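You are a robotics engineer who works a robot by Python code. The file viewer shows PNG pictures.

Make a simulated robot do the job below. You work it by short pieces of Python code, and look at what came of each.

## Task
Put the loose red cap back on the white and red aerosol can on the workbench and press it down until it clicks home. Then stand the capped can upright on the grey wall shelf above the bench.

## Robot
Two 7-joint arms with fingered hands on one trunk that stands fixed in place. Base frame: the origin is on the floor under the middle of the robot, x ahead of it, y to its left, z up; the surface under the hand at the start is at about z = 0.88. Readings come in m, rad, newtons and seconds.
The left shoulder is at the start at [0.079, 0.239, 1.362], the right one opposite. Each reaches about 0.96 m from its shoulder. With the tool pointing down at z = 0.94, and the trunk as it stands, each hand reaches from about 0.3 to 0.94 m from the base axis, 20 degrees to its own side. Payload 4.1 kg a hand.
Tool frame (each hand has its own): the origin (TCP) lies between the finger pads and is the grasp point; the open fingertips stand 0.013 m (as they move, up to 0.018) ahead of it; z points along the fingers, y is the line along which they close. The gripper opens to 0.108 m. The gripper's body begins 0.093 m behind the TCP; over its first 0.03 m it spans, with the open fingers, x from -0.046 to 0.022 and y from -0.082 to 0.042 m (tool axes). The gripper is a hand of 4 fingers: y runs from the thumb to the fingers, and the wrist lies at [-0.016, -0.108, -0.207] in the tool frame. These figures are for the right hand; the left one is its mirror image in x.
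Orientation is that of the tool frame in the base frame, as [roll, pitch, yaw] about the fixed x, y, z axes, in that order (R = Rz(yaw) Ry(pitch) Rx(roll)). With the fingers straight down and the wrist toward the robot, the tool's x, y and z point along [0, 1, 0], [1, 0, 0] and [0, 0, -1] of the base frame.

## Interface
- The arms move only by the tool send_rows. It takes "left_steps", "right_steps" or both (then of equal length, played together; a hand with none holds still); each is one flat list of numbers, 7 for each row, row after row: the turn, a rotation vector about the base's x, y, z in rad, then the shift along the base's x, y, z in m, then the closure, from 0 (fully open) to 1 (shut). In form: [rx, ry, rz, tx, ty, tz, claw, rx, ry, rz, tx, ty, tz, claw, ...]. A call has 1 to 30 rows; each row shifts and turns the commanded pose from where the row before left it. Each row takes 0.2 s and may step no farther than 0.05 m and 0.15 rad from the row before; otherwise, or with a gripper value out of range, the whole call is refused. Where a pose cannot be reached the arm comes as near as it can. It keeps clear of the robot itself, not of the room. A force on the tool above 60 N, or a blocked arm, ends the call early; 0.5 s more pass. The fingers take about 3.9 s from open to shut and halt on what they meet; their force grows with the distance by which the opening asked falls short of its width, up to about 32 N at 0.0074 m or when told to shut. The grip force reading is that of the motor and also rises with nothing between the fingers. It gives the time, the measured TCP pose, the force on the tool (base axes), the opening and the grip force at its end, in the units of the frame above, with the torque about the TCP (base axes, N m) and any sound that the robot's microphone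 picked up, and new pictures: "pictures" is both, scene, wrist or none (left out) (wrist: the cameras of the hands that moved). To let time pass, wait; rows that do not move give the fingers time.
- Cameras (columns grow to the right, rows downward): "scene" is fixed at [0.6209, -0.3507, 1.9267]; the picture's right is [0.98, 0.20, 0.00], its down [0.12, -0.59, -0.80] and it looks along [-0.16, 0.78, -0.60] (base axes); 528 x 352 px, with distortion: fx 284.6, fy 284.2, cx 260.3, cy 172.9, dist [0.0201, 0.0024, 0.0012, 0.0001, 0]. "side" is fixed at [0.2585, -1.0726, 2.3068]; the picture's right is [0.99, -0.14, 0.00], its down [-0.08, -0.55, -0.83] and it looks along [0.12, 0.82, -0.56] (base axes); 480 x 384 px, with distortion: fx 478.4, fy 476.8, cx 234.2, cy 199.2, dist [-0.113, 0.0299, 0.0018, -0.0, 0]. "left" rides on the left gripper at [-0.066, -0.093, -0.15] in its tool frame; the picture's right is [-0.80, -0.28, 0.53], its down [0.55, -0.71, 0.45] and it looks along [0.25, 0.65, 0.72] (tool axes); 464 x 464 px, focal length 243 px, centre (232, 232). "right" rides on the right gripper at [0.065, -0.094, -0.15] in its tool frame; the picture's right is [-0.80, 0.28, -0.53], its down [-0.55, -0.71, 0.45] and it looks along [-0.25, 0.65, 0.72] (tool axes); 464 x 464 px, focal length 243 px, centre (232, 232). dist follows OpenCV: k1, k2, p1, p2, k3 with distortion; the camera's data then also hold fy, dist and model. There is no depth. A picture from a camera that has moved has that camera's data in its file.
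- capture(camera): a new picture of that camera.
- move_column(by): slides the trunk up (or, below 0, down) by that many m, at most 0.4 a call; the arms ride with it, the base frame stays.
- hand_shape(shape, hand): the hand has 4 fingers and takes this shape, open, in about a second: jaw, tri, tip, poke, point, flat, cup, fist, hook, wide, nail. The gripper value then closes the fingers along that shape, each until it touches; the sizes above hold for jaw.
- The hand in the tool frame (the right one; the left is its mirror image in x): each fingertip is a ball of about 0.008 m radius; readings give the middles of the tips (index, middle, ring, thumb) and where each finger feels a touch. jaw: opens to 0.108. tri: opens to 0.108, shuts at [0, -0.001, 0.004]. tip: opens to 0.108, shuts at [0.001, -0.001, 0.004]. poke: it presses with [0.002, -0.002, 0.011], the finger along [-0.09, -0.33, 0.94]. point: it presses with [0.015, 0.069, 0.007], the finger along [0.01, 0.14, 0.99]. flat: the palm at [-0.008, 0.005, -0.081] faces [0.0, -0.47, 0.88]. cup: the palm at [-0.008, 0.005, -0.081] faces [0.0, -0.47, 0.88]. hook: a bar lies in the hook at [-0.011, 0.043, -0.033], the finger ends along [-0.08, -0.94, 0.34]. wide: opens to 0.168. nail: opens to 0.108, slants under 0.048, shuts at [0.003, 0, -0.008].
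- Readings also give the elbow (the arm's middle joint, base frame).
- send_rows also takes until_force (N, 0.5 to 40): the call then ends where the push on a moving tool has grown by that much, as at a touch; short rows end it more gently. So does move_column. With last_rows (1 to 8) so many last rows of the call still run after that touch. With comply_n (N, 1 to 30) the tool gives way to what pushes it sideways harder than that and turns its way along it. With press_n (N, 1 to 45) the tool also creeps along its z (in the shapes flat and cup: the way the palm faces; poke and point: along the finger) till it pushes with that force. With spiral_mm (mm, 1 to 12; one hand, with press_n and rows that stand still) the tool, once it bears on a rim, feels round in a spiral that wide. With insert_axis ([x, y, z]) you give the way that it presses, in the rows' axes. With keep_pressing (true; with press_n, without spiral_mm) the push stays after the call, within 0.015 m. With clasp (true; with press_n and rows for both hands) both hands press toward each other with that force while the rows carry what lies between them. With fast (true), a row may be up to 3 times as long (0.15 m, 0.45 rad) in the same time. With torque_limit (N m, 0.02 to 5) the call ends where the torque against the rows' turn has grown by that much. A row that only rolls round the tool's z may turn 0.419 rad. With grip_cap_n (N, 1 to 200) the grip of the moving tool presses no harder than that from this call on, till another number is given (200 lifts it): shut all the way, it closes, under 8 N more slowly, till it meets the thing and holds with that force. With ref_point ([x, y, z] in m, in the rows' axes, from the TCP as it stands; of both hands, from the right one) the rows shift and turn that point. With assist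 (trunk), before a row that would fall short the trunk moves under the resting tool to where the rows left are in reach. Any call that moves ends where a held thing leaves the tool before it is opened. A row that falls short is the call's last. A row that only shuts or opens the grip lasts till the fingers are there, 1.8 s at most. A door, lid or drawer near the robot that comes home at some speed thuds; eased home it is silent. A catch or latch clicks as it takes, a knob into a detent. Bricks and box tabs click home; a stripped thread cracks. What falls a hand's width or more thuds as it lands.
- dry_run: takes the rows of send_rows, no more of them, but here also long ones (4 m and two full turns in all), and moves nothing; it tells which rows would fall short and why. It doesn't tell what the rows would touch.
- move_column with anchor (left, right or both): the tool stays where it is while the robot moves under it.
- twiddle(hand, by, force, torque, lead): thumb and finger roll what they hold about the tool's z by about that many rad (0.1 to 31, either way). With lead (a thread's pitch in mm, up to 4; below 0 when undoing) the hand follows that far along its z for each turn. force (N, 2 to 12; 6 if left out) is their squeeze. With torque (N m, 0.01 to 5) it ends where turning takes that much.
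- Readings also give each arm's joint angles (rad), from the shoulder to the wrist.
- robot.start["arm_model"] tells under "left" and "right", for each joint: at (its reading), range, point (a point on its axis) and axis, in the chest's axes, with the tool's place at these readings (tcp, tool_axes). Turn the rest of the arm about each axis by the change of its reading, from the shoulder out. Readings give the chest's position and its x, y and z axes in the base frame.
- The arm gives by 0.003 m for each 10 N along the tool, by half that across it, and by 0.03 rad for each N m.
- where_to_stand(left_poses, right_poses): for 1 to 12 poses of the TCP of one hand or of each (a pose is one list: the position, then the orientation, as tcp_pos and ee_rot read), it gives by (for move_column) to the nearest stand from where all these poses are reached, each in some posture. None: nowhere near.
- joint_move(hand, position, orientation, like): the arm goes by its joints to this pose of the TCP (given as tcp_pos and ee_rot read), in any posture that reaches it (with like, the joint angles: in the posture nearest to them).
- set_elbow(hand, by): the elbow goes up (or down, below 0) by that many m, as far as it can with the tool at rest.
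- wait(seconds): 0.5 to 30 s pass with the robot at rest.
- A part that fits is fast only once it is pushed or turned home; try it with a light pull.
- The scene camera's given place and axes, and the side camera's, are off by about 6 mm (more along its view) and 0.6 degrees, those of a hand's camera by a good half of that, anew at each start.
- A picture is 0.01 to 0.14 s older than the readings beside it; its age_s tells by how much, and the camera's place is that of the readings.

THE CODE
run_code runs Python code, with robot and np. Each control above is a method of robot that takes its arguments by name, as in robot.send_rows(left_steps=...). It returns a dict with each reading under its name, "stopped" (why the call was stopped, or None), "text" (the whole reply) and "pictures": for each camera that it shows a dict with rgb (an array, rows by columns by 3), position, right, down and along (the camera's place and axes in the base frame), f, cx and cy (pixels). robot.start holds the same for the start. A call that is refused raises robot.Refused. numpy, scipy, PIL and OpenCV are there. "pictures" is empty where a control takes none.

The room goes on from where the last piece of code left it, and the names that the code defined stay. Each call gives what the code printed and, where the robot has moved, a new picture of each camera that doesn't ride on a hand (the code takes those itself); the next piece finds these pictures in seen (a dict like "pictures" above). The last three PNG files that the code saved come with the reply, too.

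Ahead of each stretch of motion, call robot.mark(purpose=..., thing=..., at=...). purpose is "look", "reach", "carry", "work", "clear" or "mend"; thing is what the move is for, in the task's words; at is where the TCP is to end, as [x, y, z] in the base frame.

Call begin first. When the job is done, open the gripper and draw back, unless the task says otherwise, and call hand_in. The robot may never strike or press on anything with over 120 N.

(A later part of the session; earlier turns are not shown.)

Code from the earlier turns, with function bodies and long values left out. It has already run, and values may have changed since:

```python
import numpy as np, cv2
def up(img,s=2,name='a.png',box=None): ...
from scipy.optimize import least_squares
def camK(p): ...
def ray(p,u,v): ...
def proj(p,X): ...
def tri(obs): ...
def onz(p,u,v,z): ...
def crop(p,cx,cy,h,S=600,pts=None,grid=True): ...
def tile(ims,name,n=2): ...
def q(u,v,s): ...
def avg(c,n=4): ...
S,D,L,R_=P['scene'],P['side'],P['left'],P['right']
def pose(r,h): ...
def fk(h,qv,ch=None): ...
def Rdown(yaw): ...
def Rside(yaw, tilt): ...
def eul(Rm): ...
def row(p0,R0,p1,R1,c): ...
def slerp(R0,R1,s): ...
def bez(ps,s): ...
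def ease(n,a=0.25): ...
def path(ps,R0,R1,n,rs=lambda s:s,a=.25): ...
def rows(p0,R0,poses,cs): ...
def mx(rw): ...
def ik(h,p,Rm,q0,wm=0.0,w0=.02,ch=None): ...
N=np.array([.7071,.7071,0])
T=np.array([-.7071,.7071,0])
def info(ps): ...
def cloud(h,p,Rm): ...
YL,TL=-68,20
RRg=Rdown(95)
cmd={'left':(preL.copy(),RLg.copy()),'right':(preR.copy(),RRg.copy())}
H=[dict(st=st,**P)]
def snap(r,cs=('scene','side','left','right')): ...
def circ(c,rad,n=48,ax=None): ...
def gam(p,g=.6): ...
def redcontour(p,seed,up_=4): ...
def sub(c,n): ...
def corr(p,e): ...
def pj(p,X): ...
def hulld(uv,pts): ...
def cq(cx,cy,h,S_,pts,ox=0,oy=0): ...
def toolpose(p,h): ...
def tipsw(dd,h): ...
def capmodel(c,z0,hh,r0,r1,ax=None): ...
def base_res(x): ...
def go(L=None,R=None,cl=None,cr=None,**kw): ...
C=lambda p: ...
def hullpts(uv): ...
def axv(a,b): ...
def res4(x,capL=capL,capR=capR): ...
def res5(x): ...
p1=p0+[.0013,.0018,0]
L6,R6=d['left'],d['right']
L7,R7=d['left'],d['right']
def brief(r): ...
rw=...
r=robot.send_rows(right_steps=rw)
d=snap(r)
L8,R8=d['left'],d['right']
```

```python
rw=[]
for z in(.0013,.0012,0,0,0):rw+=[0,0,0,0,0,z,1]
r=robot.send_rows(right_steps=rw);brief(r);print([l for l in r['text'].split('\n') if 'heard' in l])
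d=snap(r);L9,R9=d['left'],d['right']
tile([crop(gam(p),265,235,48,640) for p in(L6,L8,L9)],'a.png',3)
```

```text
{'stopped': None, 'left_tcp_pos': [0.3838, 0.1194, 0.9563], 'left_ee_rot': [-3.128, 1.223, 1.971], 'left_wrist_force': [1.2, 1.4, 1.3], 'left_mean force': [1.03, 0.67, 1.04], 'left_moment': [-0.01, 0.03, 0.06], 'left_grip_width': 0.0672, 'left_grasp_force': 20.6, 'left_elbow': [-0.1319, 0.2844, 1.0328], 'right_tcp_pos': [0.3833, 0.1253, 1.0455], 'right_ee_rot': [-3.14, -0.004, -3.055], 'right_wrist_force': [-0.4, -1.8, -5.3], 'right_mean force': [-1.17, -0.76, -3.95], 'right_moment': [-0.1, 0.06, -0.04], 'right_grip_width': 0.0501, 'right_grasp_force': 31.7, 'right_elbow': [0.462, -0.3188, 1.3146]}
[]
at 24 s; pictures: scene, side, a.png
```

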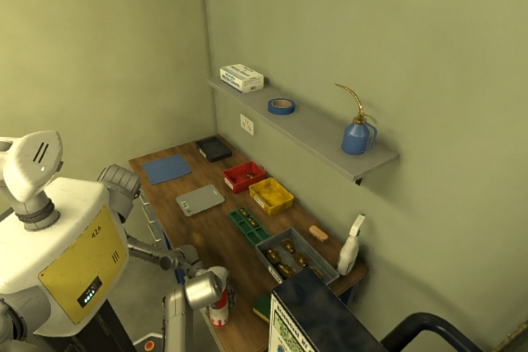

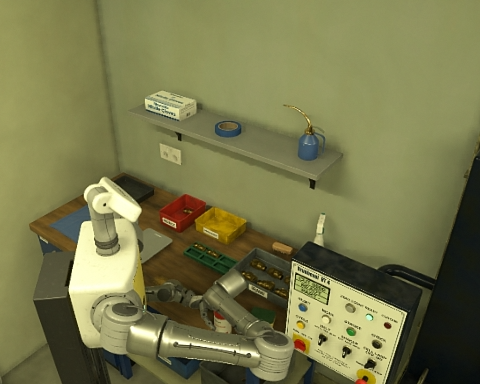

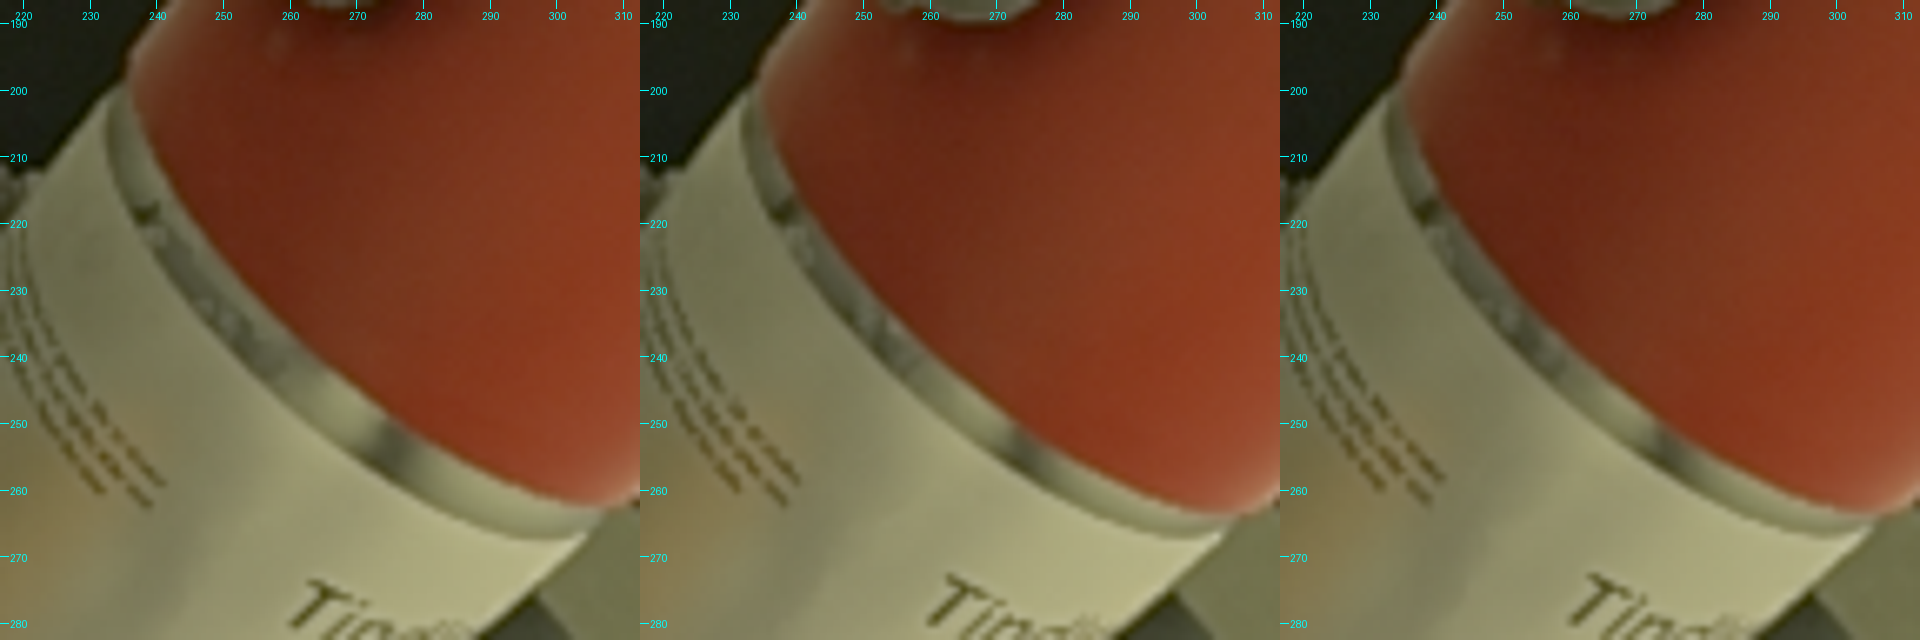

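```python
cmd['right']=(np.array([.385,.125,1.046]),RRg)
p0=cmd['right'][0];park=np.array([.395,.015,1.125])
pr=[cmd['right']]+path([p0,p0+[0,0,.07],p0+[0,-.01,.085],park],RRg,RRg,9,a=.35)
cr=[.15]+list(np.linspace(.13,0,9))
t=robot.dry_run(right_steps=rows(*cmd['right'],pr,cr))['text'];print(t);print(np.array([p for p,_ in pr]))
if t.startswith('every'):
    robot.mark(purpose="clear",thing="red cap",at=[float(x) for x in park])
    r=go(None,pr,None,cr)
    d=snap(r)
    up(np.hstack([gam(d['left'],.75),gam(d['right'],.75)]),2,'lr.png')
```

```text
every row is in reach
right fingertips at the last pose, as now bent (base frame): [[0.382, 0.045, 1.12], [0.401, 0.051, 1.12], [0.419, 0.046, 1.124], [0.401, -0.025, 1.121]]
[[0.385  0.125  1.046 ]
 [0.385  0.125  1.0537]
 [0.385  0.1244 1.0692]
 [0.3852 0.121  1.0924]
 [0.3862 0.1084 1.1133]
 [0.3881 0.086  1.1232]
 [0.3904 0.0614 1.126 ]
 [0.3927 0.0381 1.126 ]
 [0.3942 0.0226 1.1254]
 [0.395  0.015  1.125 ]]
time: 28.2
left_tcp_pos: [0.3845, 0.1189, 0.9541]
left_ee_rot: [-3.128, 1.223, 1.971]
left_wrist_force: [0.4, 0.2, 0.3]
left_moment: [-0.03, 0.05, 0.01]
left_grip_width: 0.0657
left_grasp_force: 20.0
left_shape: jaw
left_fingertips: [[-0.0081, 0.0424, 0.0068], [0.0086, 0.0412, 0.0042], [0.026, 0.0409, -0.0005], [0.0037, -0.0348, 0.0022]]
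left_touch: [[-0.008, 0.0365, 0.0006], [0.0095, 0.036, 0.0037], [0.0247, 0.0362, 0.0014], [0.0027, -0.0291, 0.0017]]
left_joint angles: [-0.604, 0.188, -0.346, 2.33, 0.606, -0.503, 0.74]
left_elbow: [-0.1319, 0.2825, 1.0334]
right_tcp_pos: [0.3944, 0.0136, 1.124]
right_ee_rot: [3.141, 0.0, -3.053]
right_wrist_force: [-0.3, 0.4, -0.4]
right_moment: [0.03, -0.01, 0.0]
right_grip_width: 0.1062
right_grasp_force: 0.0
right_shape: jaw
right_fingertips: [[0.0089, 0.0611, 0.0039], [-0.0106, 0.0624, 0.0045], [-0.0273, 0.0627, 0.001], [-0.0079, -0.0618, 0.0018]]
right_joint angles: [1.463, 0.913, -1.543, 2.477, 1.204, -0.703, 0.319]
right_elbow: [0.4216, -0.4282, 1.4024]
right joints allow a turn about the tool's z of: [0.175, -3.665]
trunk travel left (down, up): [-0.866, 0.074]
chest position: [0.0027, -0.0005, 1.3601]
chest axes: [[1.0, 0.0, -0.0022], [0.0, 1.0, 0.0002], [0.0022, -0.0002, 1.0]]
STOPPED: None
at 28 s; pictures: scene, side, lr.png
```

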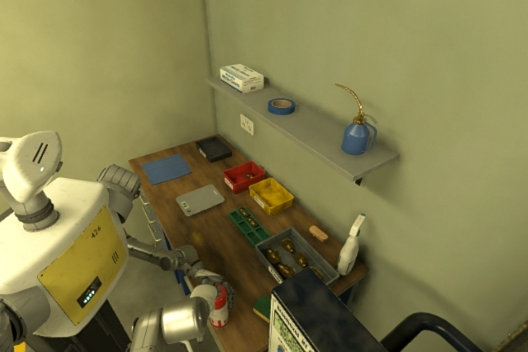

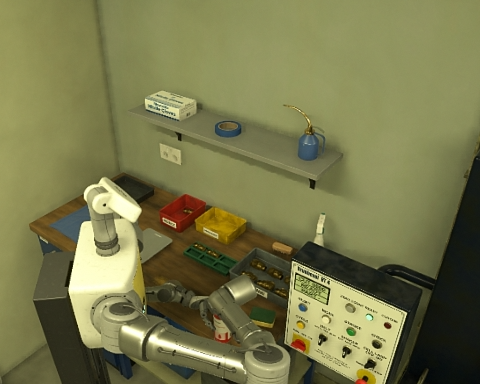

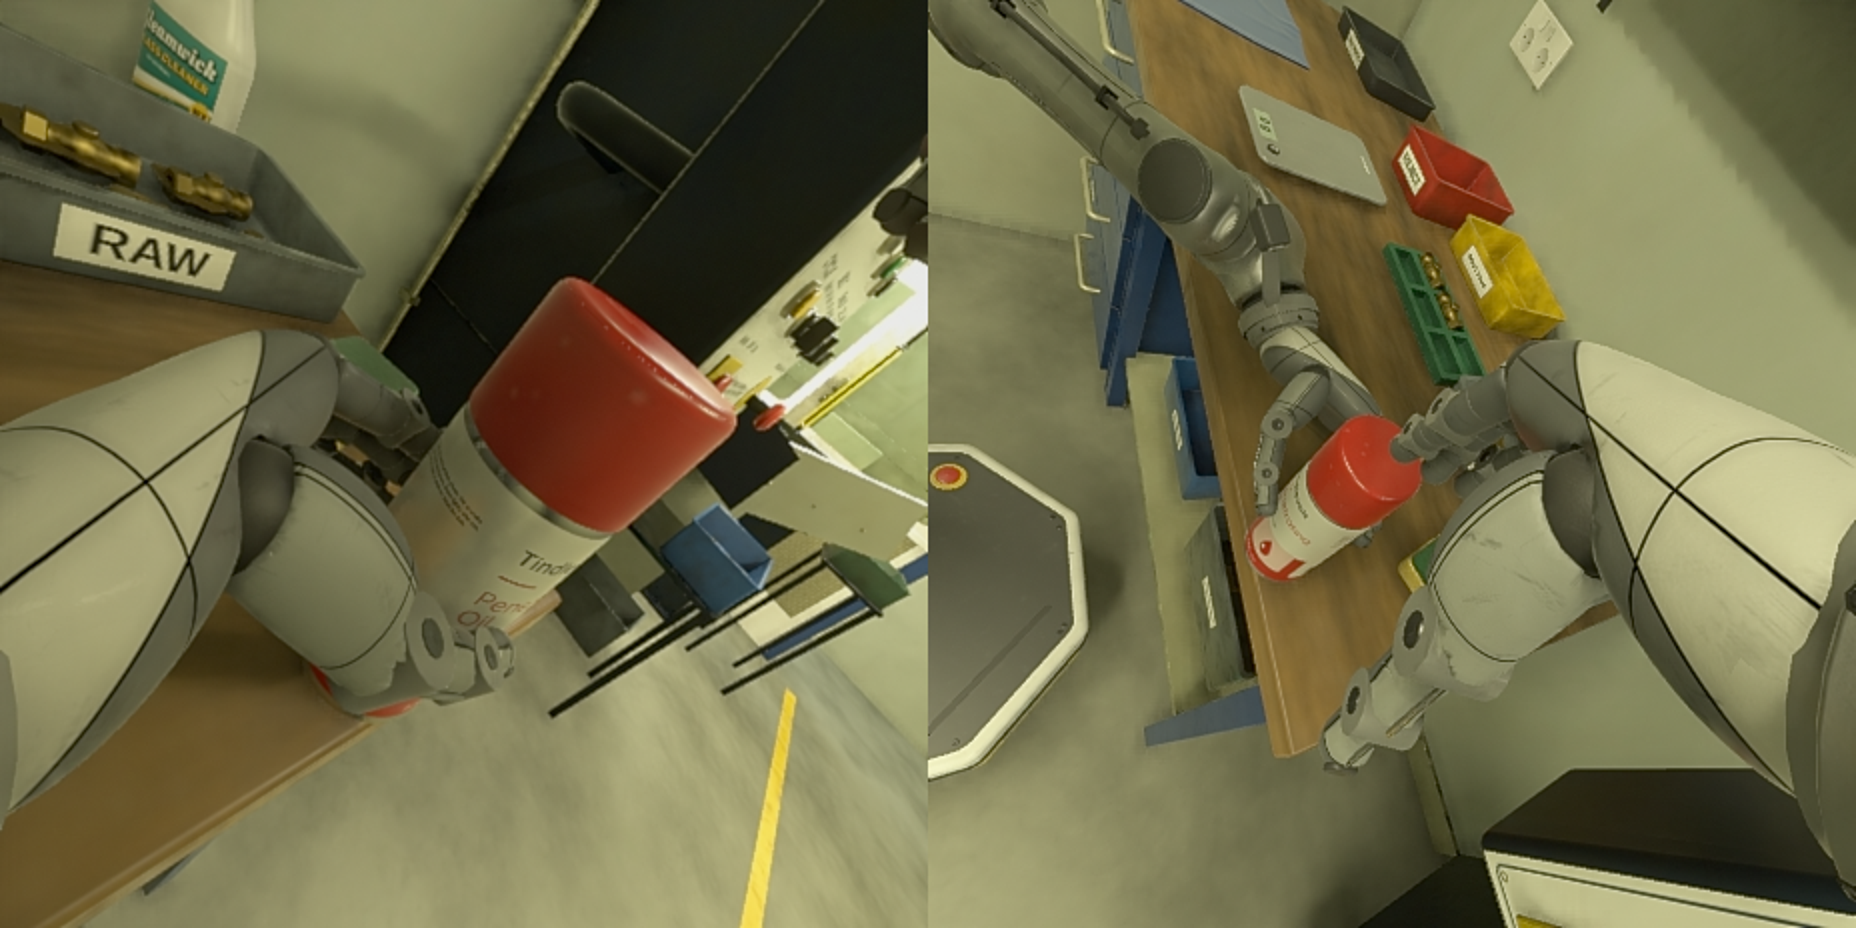

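```python
def Cc(p):
    o=C(p);o['cx']-=.5;o['cy']-=.5;return o
Sx,Dx=Cc(d['scene']),Cc(d['side'])
nt=lambda p:(round(float(p@N),3),round(float(p@T),3),round(float(p[2]),3))
tp=tri([(Sx,281.3,103.3),(Dx,228,126),(Cc(L),143.8,340.7)]);print('tape',tp,nt(tp[0]))
print('edge',[nt(onz(Cc(L),*q(*uv,2),1.427)) for uv in[(524,324),(282,925)]])
sh=.86*N+.03*T+[0,0,1.427+.076];print(sh)
p0=cmd['left'][0]
def carry(yaw,n=30):
    R2=Rside(yaw,TL)
    from scipy.interpolate import CubicSpline
    W=np.array([p0,p0+[.006,.01,.028],[.44,.19,1.06],[.54,.29,1.22],[.56,.35,1.42],[.55,.43,1.535],[.56,.55,1.55],sh+[0,0,.025]])
    u=np.r_[0,np.cumsum(np.linalg.norm(np.diff(W,axis=0),axis=1))];cs=CubicSpline(u/u[-1],W,bc_type='natural')
    sm=lambda s:(lambda x:x*x*(3-2*x))(np.clip((s-.5)/.48,0,1))
    return [(cs(e),Rside(YL+(yaw-YL)*sm(e),TL)) for e in ease(n,.2)],R2
for yaw in(-15,-5,5,15):
    ps,R2=carry(yaw,26);z2=Rside(yaw,0)[:,2]
    ex=[(sh-[0,0,.01],R2),(sh-.1*z2+[0,0,.02],R2),(sh-.16*z2+[0,-.05,.04],R2)]
    print(yaw,robot.dry_run(left_steps=rows(*cmd['left'],ps+ex,1))['text'].split('\n')[0])
ps,R2=carry(-5);print(mx(rows(*cmd['left'],ps,1)))
for p,Rm in ps:print(p,nt(p),round((cloud('left',p,Rm)@N).max(),3))
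tile([crop(d['scene'],315,120,70,800,np.vstack([pj(C(d['scene']),circ(sh-[0,0,.076],.033)),pj(C(d['scene']),circ(sh+[0,0,.1],.033))])),crop(d['side'],270,130,70,800,np.vstack([pj(C(d['side']),circ(sh-[0,0,.076],.033)),pj(C(d['side']),circ(sh+[0,0,.1],.033))]))],'a.png')
```

```text
tape (array([0.4952, 0.7581, 1.4477]), [0.0011, 0.0018, 0.0015]) (0.886, 0.186, 1.448)
edge [(0.781, -0.297, 1.427), (0.78, 0.353, 1.427)]
[0.5869 0.6293 1.503 ]
-15 every row is in reach
-5 every row is in reach
5 every row is in reach
15 every row is in reach
(np.float64(0.133), np.float64(0.038))
[0.3869 0.1242 0.9618] (0.361, -0.186, 0.962) 0.44
[0.3897 0.1289 0.975 ] (0.367, -0.184, 0.975) 0.446
[0.395  0.1367 0.9924] (0.376, -0.183, 0.992) 0.455
[0.4046 0.1492 1.0125] (0.392, -0.181, 1.013) 0.471
[0.4195 0.1671 1.0347] (0.415, -0.178, 1.035) 0.494
[0.4383 0.1882 1.058 ] (0.443, -0.177, 1.058) 0.522
[0.4577 0.2086 1.0816] (0.471, -0.176, 1.082) 0.55
[0.4767 0.2277 1.1062] (0.498, -0.176, 1.106) 0.577
[0.4949 0.2454 1.1319] (0.523, -0.176, 1.132) 0.602
[0.5117 0.2616 1.1588] (0.547, -0.177, 1.159) 0.626
[0.5265 0.2761 1.187 ] (0.568, -0.177, 1.187) 0.646
[0.5389 0.2888 1.2168] (0.585, -0.177, 1.217) 0.664
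[0.5483 0.2997 1.2481] (0.6, -0.176, 1.248) 0.679
[0.555  0.3093 1.2809] (0.611, -0.174, 1.281) 0.69
[0.5592 0.3184 1.3146] (0.621, -0.17, 1.315) 0.699
[0.5612 0.3277 1.3492] (0.629, -0.165, 1.349) 0.707
[0.5614 0.3379 1.3842] (0.636, -0.158, 1.384) 0.714
[0.56   0.3498 1.4194] (0.643, -0.149, 1.419) 0.719
[0.5575 0.3641 1.4542] (0.652, -0.137, 1.454) 0.725
[0.5545 0.3818 1.4866] (0.662, -0.122, 1.487) 0.73
[0.5518 0.4037 1.5145] (0.676, -0.105, 1.514) 0.74
[0.55   0.4308 1.5354] (0.693, -0.084, 1.535) 0.756
[0.5499 0.4634 1.548 ] (0.716, -0.061, 1.548) 0.777
[0.5521 0.4994 1.553 ] (0.743, -0.037, 1.553) 0.802
[0.5571 0.536  1.5518] (0.773, -0.015, 1.552) 0.829
[0.5645 0.5674 1.5467] (0.8, 0.002, 1.547) 0.855
[0.5723 0.5915 1.5404] (0.823, 0.014, 1.54) 0.876
[0.579  0.6095 1.5347] (0.84, 0.022, 1.535) 0.894
[0.584  0.622  1.5305] (0.853, 0.027, 1.531) 0.906
[0.5869 0.6293 1.528 ] (0.86, 0.03, 1.528) 0.913
at 28 s; pictures: scene, side, a.png
```

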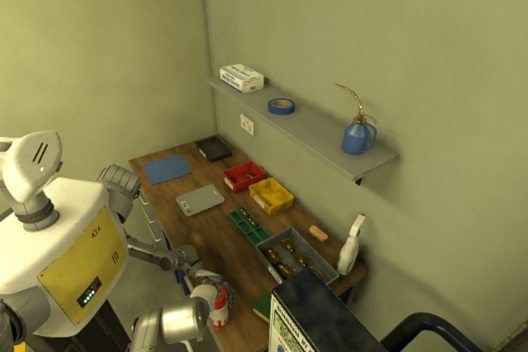

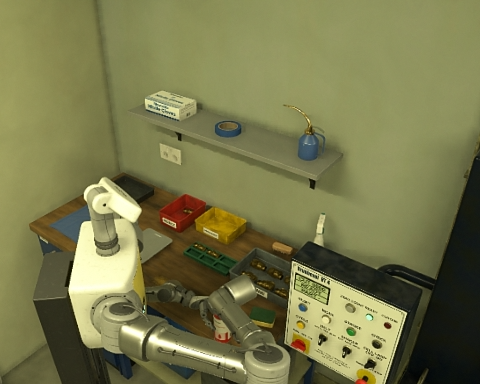

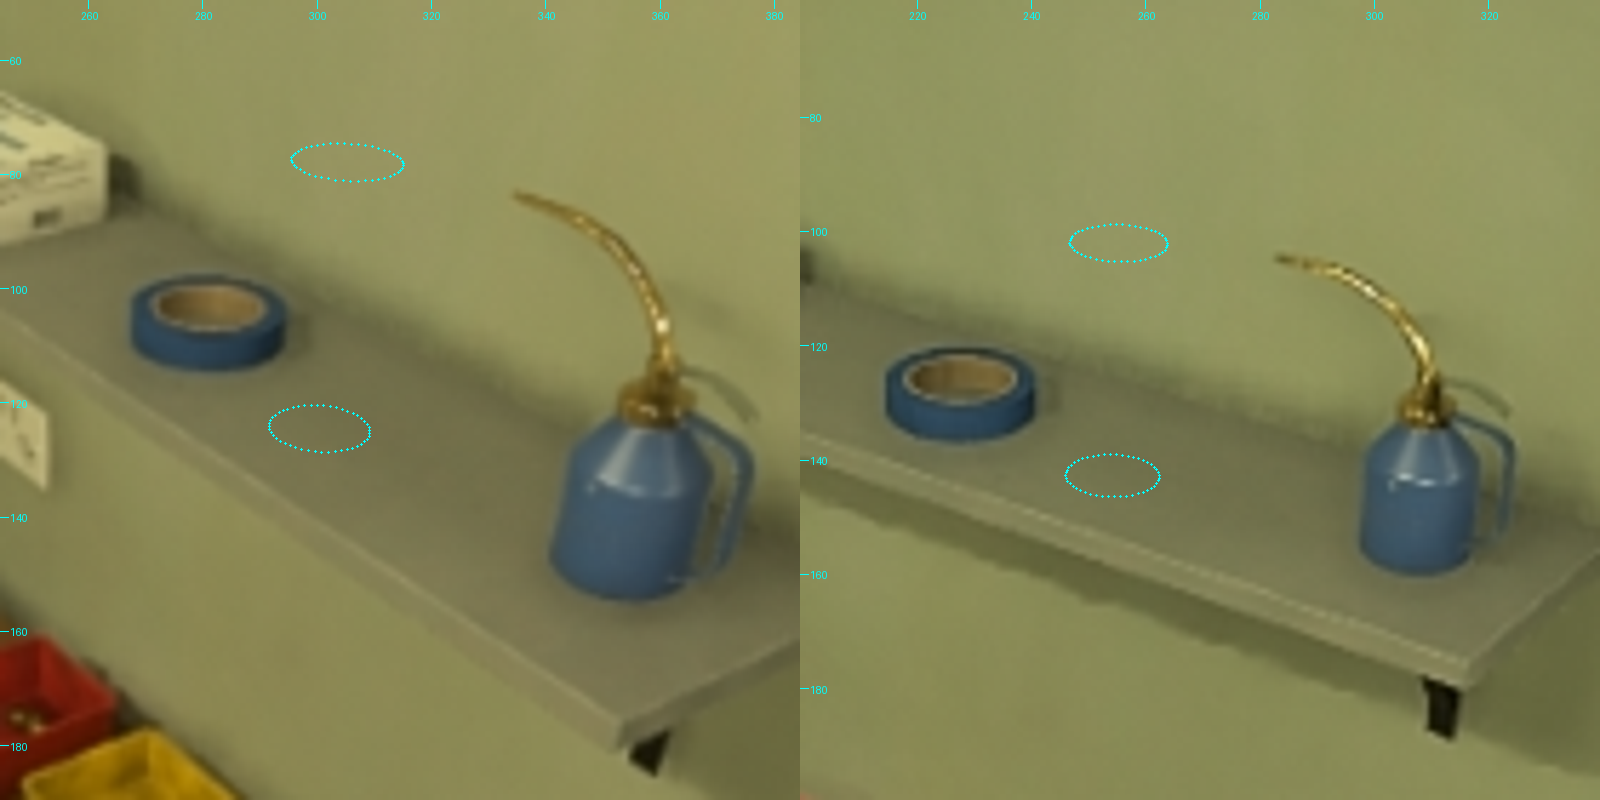

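```python
sh=.863*N+.02*T+[0,0,1.427+.076]
ps,R2=carry(-5)
t=robot.dry_run(left_steps=rows(*cmd['left'],ps,1))['text'];print(t,mx(rows(*cmd['left'],ps,1)))
if t.startswith('every'):
    robot.mark(purpose="carry",thing="capped aerosol can to the grey wall shelf",at=[float(x) for x in sh])
    r=go(ps,None,1.0,None,grip_cap_n=20)
    Lprev=d['left'];d=snap(r)
    up(np.hstack([gam(Lprev,.75),gam(d['left'],.75)]),2,'lr.png')
    tile([crop(d['scene'],300,110,80,800),crop(d['side'],250,120,80,800)],'a.png')
```

```text
every row is in reach
left fingertips at the last pose, as now bent (base frame): [[0.608, 0.663, 1.534], [0.599, 0.663, 1.519], [0.59, 0.664, 1.505], [0.593, 0.587, 1.526]] (np.float64(0.133), np.float64(0.038))
time: 34.9
left_tcp_pos: [0.5978, 0.6243, 1.5272]
left_ee_rot: [3.14, 1.224, 3.055]
left_wrist_force: [-0.4, 0.4, 0.7]
left_moment: [0.04, -0.01, 0.0]
left_grip_width: 0.045
left_grasp_force: 0.1
left_shape: jaw
left_fingertips: [[-0.0083, 0.0445, 0.0062], [0.0101, 0.0249, 0.0045], [0.0268, 0.0371, 0.0002], [-0.0001, -0.0157, 0.0009]]
left_joint angles: [0.426, 1.372, 0.293, 1.997, 0.593, -1.489, 2.157]
left_elbow: [0.1788, 0.6096, 1.3199]
right_tcp_pos: [0.3952, 0.0144, 1.125]
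right_ee_rot: [-3.141, 0.0, -3.053]
right_wrist_force: [-0.1, -0.2, -0.1]
right_moment: [-0.01, 0.04, -0.02]
right_grip_width: 0.1062
right_grasp_force: 0.0
right_shape: jaw
right_fingertips: [[0.0089, 0.0611, 0.0039], [-0.0106, 0.0624, 0.0045], [-0.0273, 0.0627, 0.001], [-0.0079, -0.0618, 0.0018]]
right_joint angles: [1.466, 0.916, -1.545, 2.484, 1.199, -0.705, 0.326]
right_elbow: [0.4223, -0.4293, 1.4025]
left joints allow a turn about the tool's z of: [6.283, -1.222]
trunk travel left (down, up): [-0.866, 0.074]
chest position: [0.0049, 0.0023, 1.3592]
chest axes: [[1.0, 0.0, -0.0037], [0.0, 1.0, -0.0017], [0.0037, 0.0017, 1.0]]
heard: thud
stopped in row 30 (left hand): the held thing left the tool; the commanded pose is now the measured one
STOPPED: stopped in row 30 (left hand): the held thing left the tool; the commanded pose is now the measured one
at 37 s; pictures: scene, side, lr.png, a.png
```

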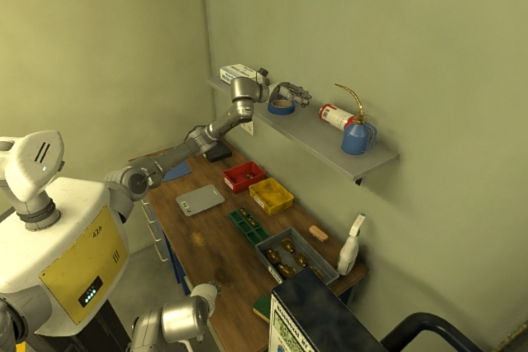

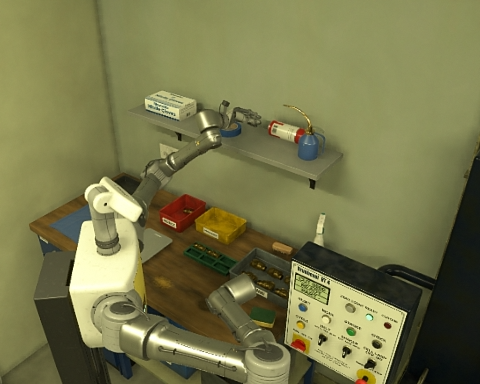

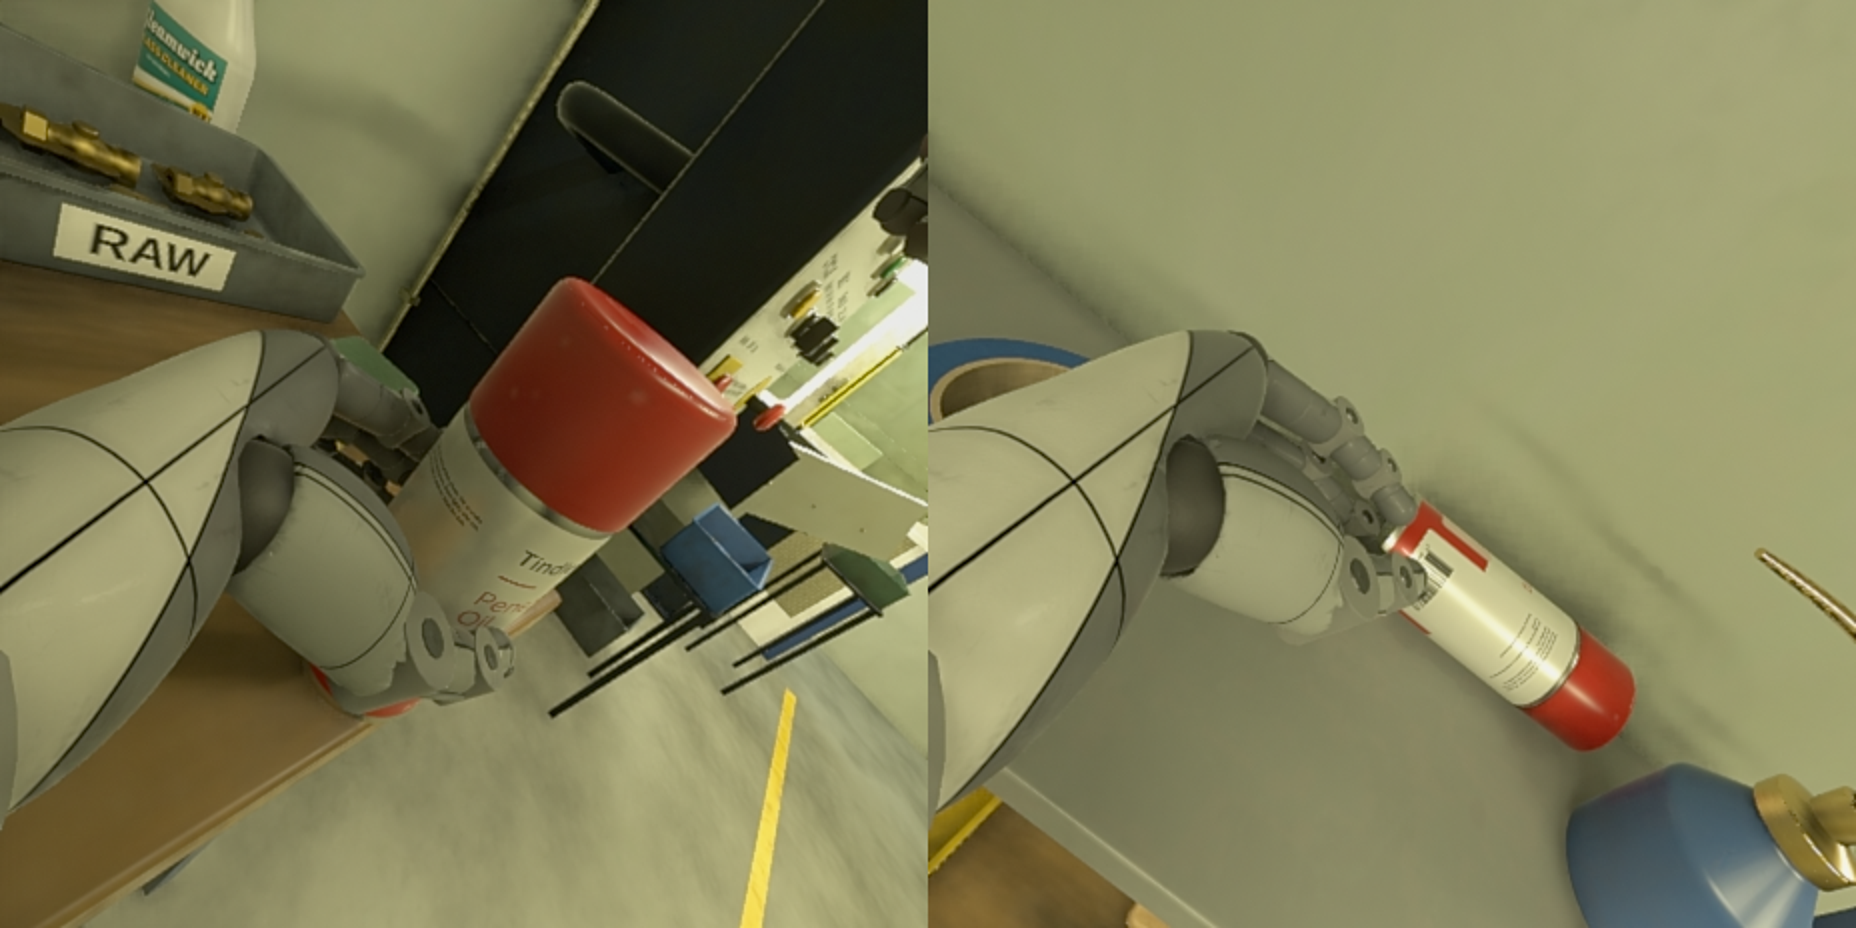

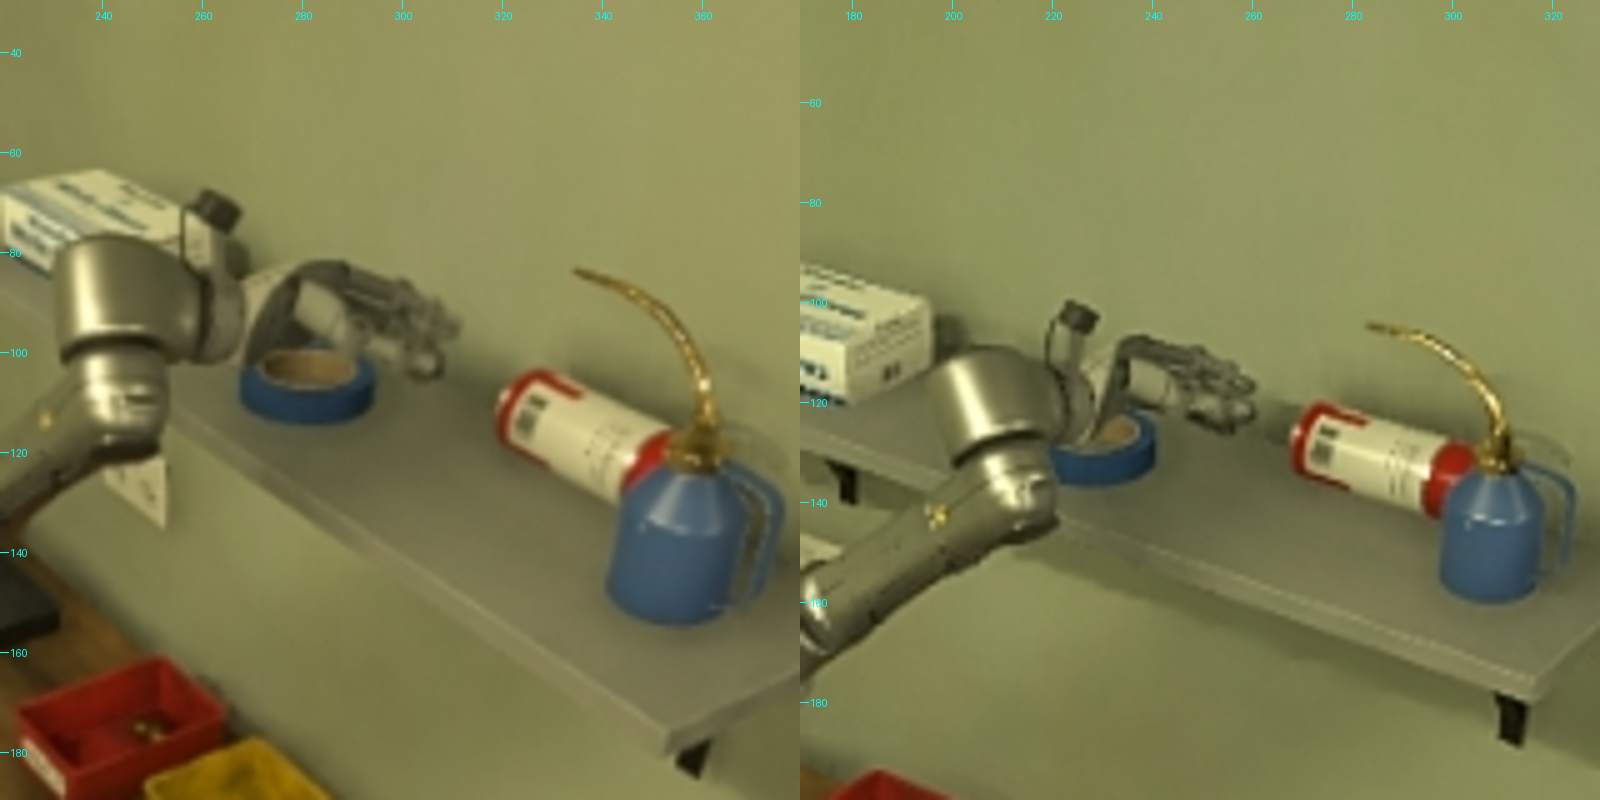

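```python
d0=H[-2];d=snap(r);LA=d['left']
for c in('scene','side'):
    print(c,np.abs(d[c]['rgb']-H[-2][c]['rgb']).max())
print(toolpose(LA,'left'))
tile([crop(gam(LA,.8),290,312,80,960),crop(gam(LA,.8),384,370,96,960),crop(d['scene'],345,118,40,960),crop(d['side'],292,132,40,960)],'a.png')
up(gam(LA,.8),3,'b.png')
prev=H[-3]
up(np.hstack([np.clip(128+3*(d['scene']['rgb']-prev['scene']['rgb']),0,255)[40:200,230:410],np.clip(128+3*(d['side']['rgb']-prev['side']['rgb']),0,255)[50:210,180:360]]),4,'c.png')
```

```text
scene 41.5
side 2.5
(array([0.5974, 0.6233, 1.5263]), array([[-0.336 ,  0.0872,  0.9378],
       [ 0.0309,  0.9962, -0.0815],
       [-0.9413,  0.0016, -0.3374]]))
at 37 s; pictures: a.png, b.png, c.png
```

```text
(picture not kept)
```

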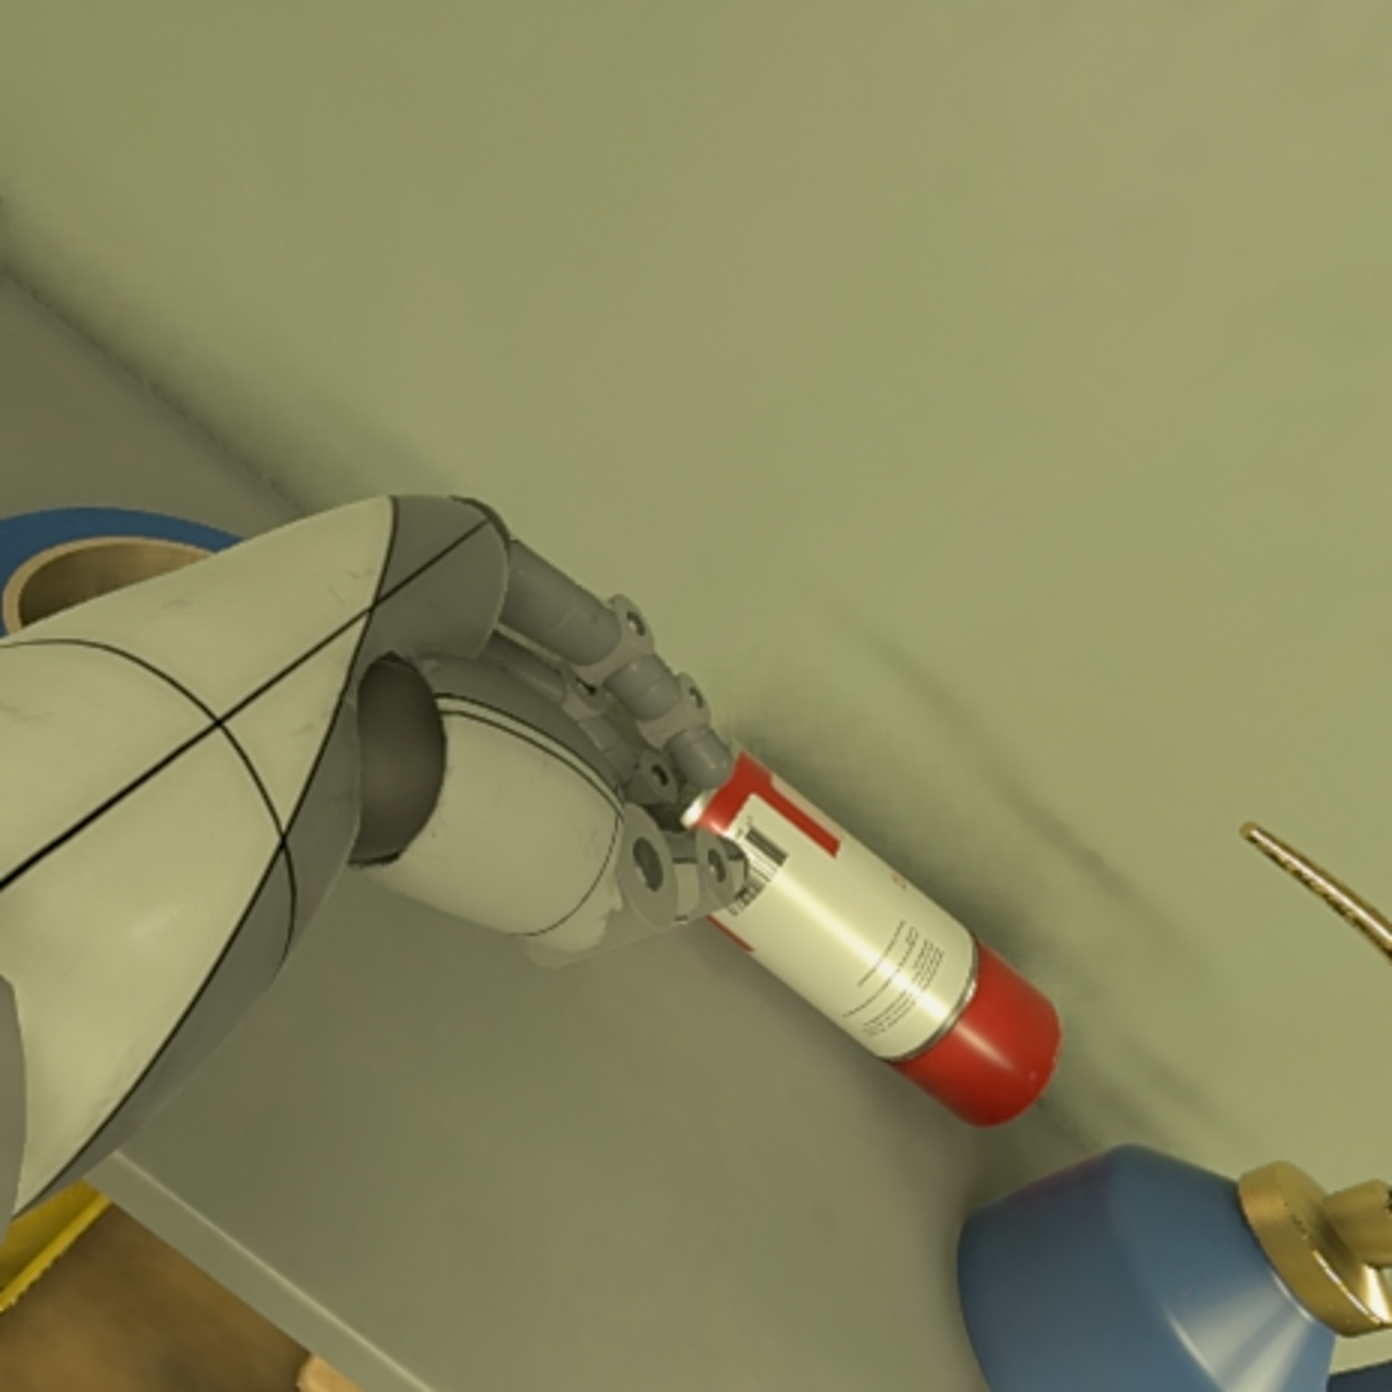

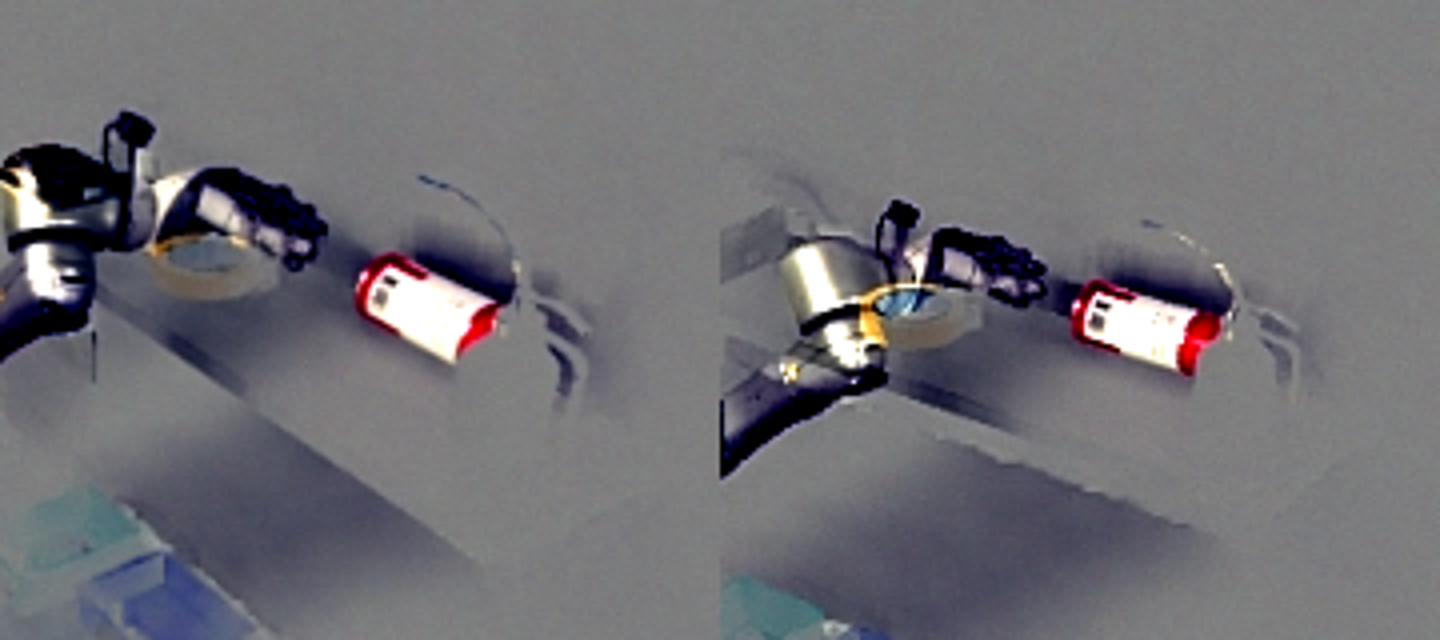

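```python
SA,DA=d['scene'],d['side']
W=lambda n,t,z:n*N+t*T+np.array([0,0,z])
sideL=cq(290,312,80,960,[(240,120),(330,192),(430,270),(540,354),(640,431),(160,452),(250,521),(350,600),(450,682)])
capLA=cq(290,312,80,960,[(720,497),(780,544),(830,585),(860,650),(852,735),(815,800),(760,848),(705,862),(660,843),(600,799),(540,752)])
ringLA=cq(290,312,80,960,[(686,490),(686,545),(666,595),(625,654),(570,705),(525,723)])
sS=cq(345,118,40,960,[(320,1280),(420,1330),(540,1390),(220,1478),(330,1532),(440,1586)],0,960)
sD=cq(292,132,40,960,[(1280,1312),(1400,1348),(1510,1382),(1210,1487),(1330,1525),(1450,1563)],960,960)
eS=cq(345,118,40,960,[(167,1375),(180,1325)],0,960);eD=cq(292,132,40,960,[(1150,1380),(1152,1430)],960,960);eL=cq(290,312,80,960,[(102,243),(135,200)])
def circ2(c,rad,ax,n=90):
    u=np.cross([0,0,1.],ax);u/=np.linalg.norm(u);v=np.cross(ax,u);a=np.linspace(0,2*np.pi,n,endpoint=False)
    return c+rad*(np.outer(np.cos(a),u)+np.outer(np.sin(a),v))
def lying(x):
    g=W(*x[:3]);ax=-T+x[3]*N+[0,0,x[4]];ax/=np.linalg.norm(ax);return g,ax
def resA(x):
    g,ax=lying(x);rr_=x[5]
    pl_=corr(C(LA),x[8:14]);ps_=corr(C(SA),x[14:20]);pd_=corr(C(DA),x[20:26])
    K=np.vstack([circ2(g+.06*ax,rr_,ax),circ2(g-.15*ax,rr_,ax)])
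    M=np.vstack([circ2(g,rr_,ax),circ2(g+(x[6]-.003)*ax,rr_,ax),circ2(g+x[6]*ax,rr_-.003,ax)]);B=np.vstack([circ2(g,rr_,ax),circ2(g-x[7]*ax,rr_-.001,ax)])
    sg=np.array([.0015]*3+[.003]*3)
    return np.concatenate([hulld(pj(pl_,K),sideL)/.5,hulld(pj(pl_,M),capLA)/.6,hulld(pj(pl_,circ2(g,rr_,ax)),ringLA)/.6,hulld(pj(ps_,K),sS)/.5,hulld(pj(pd_,K),sD)/.5,hulld(pj(ps_,B),eS)/.7,hulld(pj(pd_,B),eD)/.7,x[8:26]/np.tile(sg,3),[(rr_-.0322)/.0004,x[4]/.01,(x[6]-.049)/.002,(x[7]-.123)/.003]])
sA=least_squares(resA,np.r_[.95,-.11,1.46,0,0,.0322,.049,.123,np.zeros(18)],x_scale=.003,loss='soft_l1');A=sA.x
print(A[:8],sA.fun.round(1))
tp=tri([(Cc(SA),334.3,83.6),(Cc(DA),282.6,104.5),(Cc(LA),414.8,276)]);print('spout',nt(tp[0]),tp[1])
for z in(1.42,1.427,1.435,1.45):
    print(z,'edge',[nt(onz(Cc(LA),*q(*uv,3),z)) for uv in[(120,1156),(428,1389)]],'wall',[nt(onz(Cc(LA),*q(*uv,3),z)) for uv in[(10,277),(300,508),(1085,1135)]])
print('tape now',nt(onz(Cc(SA),*cq(300,110,80,800,[(309,368)])[0],1.449)),nt(onz(Cc(SA),281.3,103.3,1.449)))
```

```text
[ 0.9608 -0.1105  1.4643  0.0071  0.008   0.0321  0.0483  0.1237] [-0.7 -0.9 -0.5  0.4  1.1 -0.4 -0.8 -0.6  0.4  0.4  0.5  0.2 -1.  -0.3 -0.2  0.9  0.6 -0.4  0.3  0.3 -0.1  0.6  0.1 -0.5 -0.1  0.4  0.7  0.1 -0.6  0.8  0.2
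 -0.4  0.2 -0.1 -0.4 -0.2 -0.1  0.1 -0.3  0.5  0.5 -0.4 -0.1 -0.  -0.1  0.  -0.2  0.3  0.1 -0.  -0.   0.1  0.3  0.   0.   0.  -0.  -0.1  0.2 -0.  -0.2  0.8
 -0.3  0.2]
spout (0.887, -0.077, 1.61) [0.0004, 0.0005, 0.0001]
1.42 edge [(0.781, 0.077, 1.42), (0.781, -0.01, 1.42)] wall [(1.008, 0.418, 1.42), (1.009, 0.244, 1.42), (1.013, -0.265, 1.42)]
1.427 edge [(0.778, 0.076, 1.427), (0.779, -0.008, 1.427)] wall [(0.998, 0.407, 1.427), (1.0, 0.238, 1.427), (1.004, -0.255, 1.427)]
1.435 edge [(0.776, 0.075, 1.435), (0.776, -0.006, 1.435)] wall [(0.988, 0.393, 1.435), (0.989, 0.231, 1.435), (0.993, -0.244, 1.435)]
1.45 edge [(0.772, 0.073, 1.45), (0.772, -0.002, 1.45)] wall [(0.968, 0.368, 1.45), (0.969, 0.218, 1.45), (0.973, -0.223, 1.45)]
tape now (0.887, 0.187, 1.449) (0.885, 0.186, 1.449)
at 37 s; pictures: none, as the robot has not moved
```

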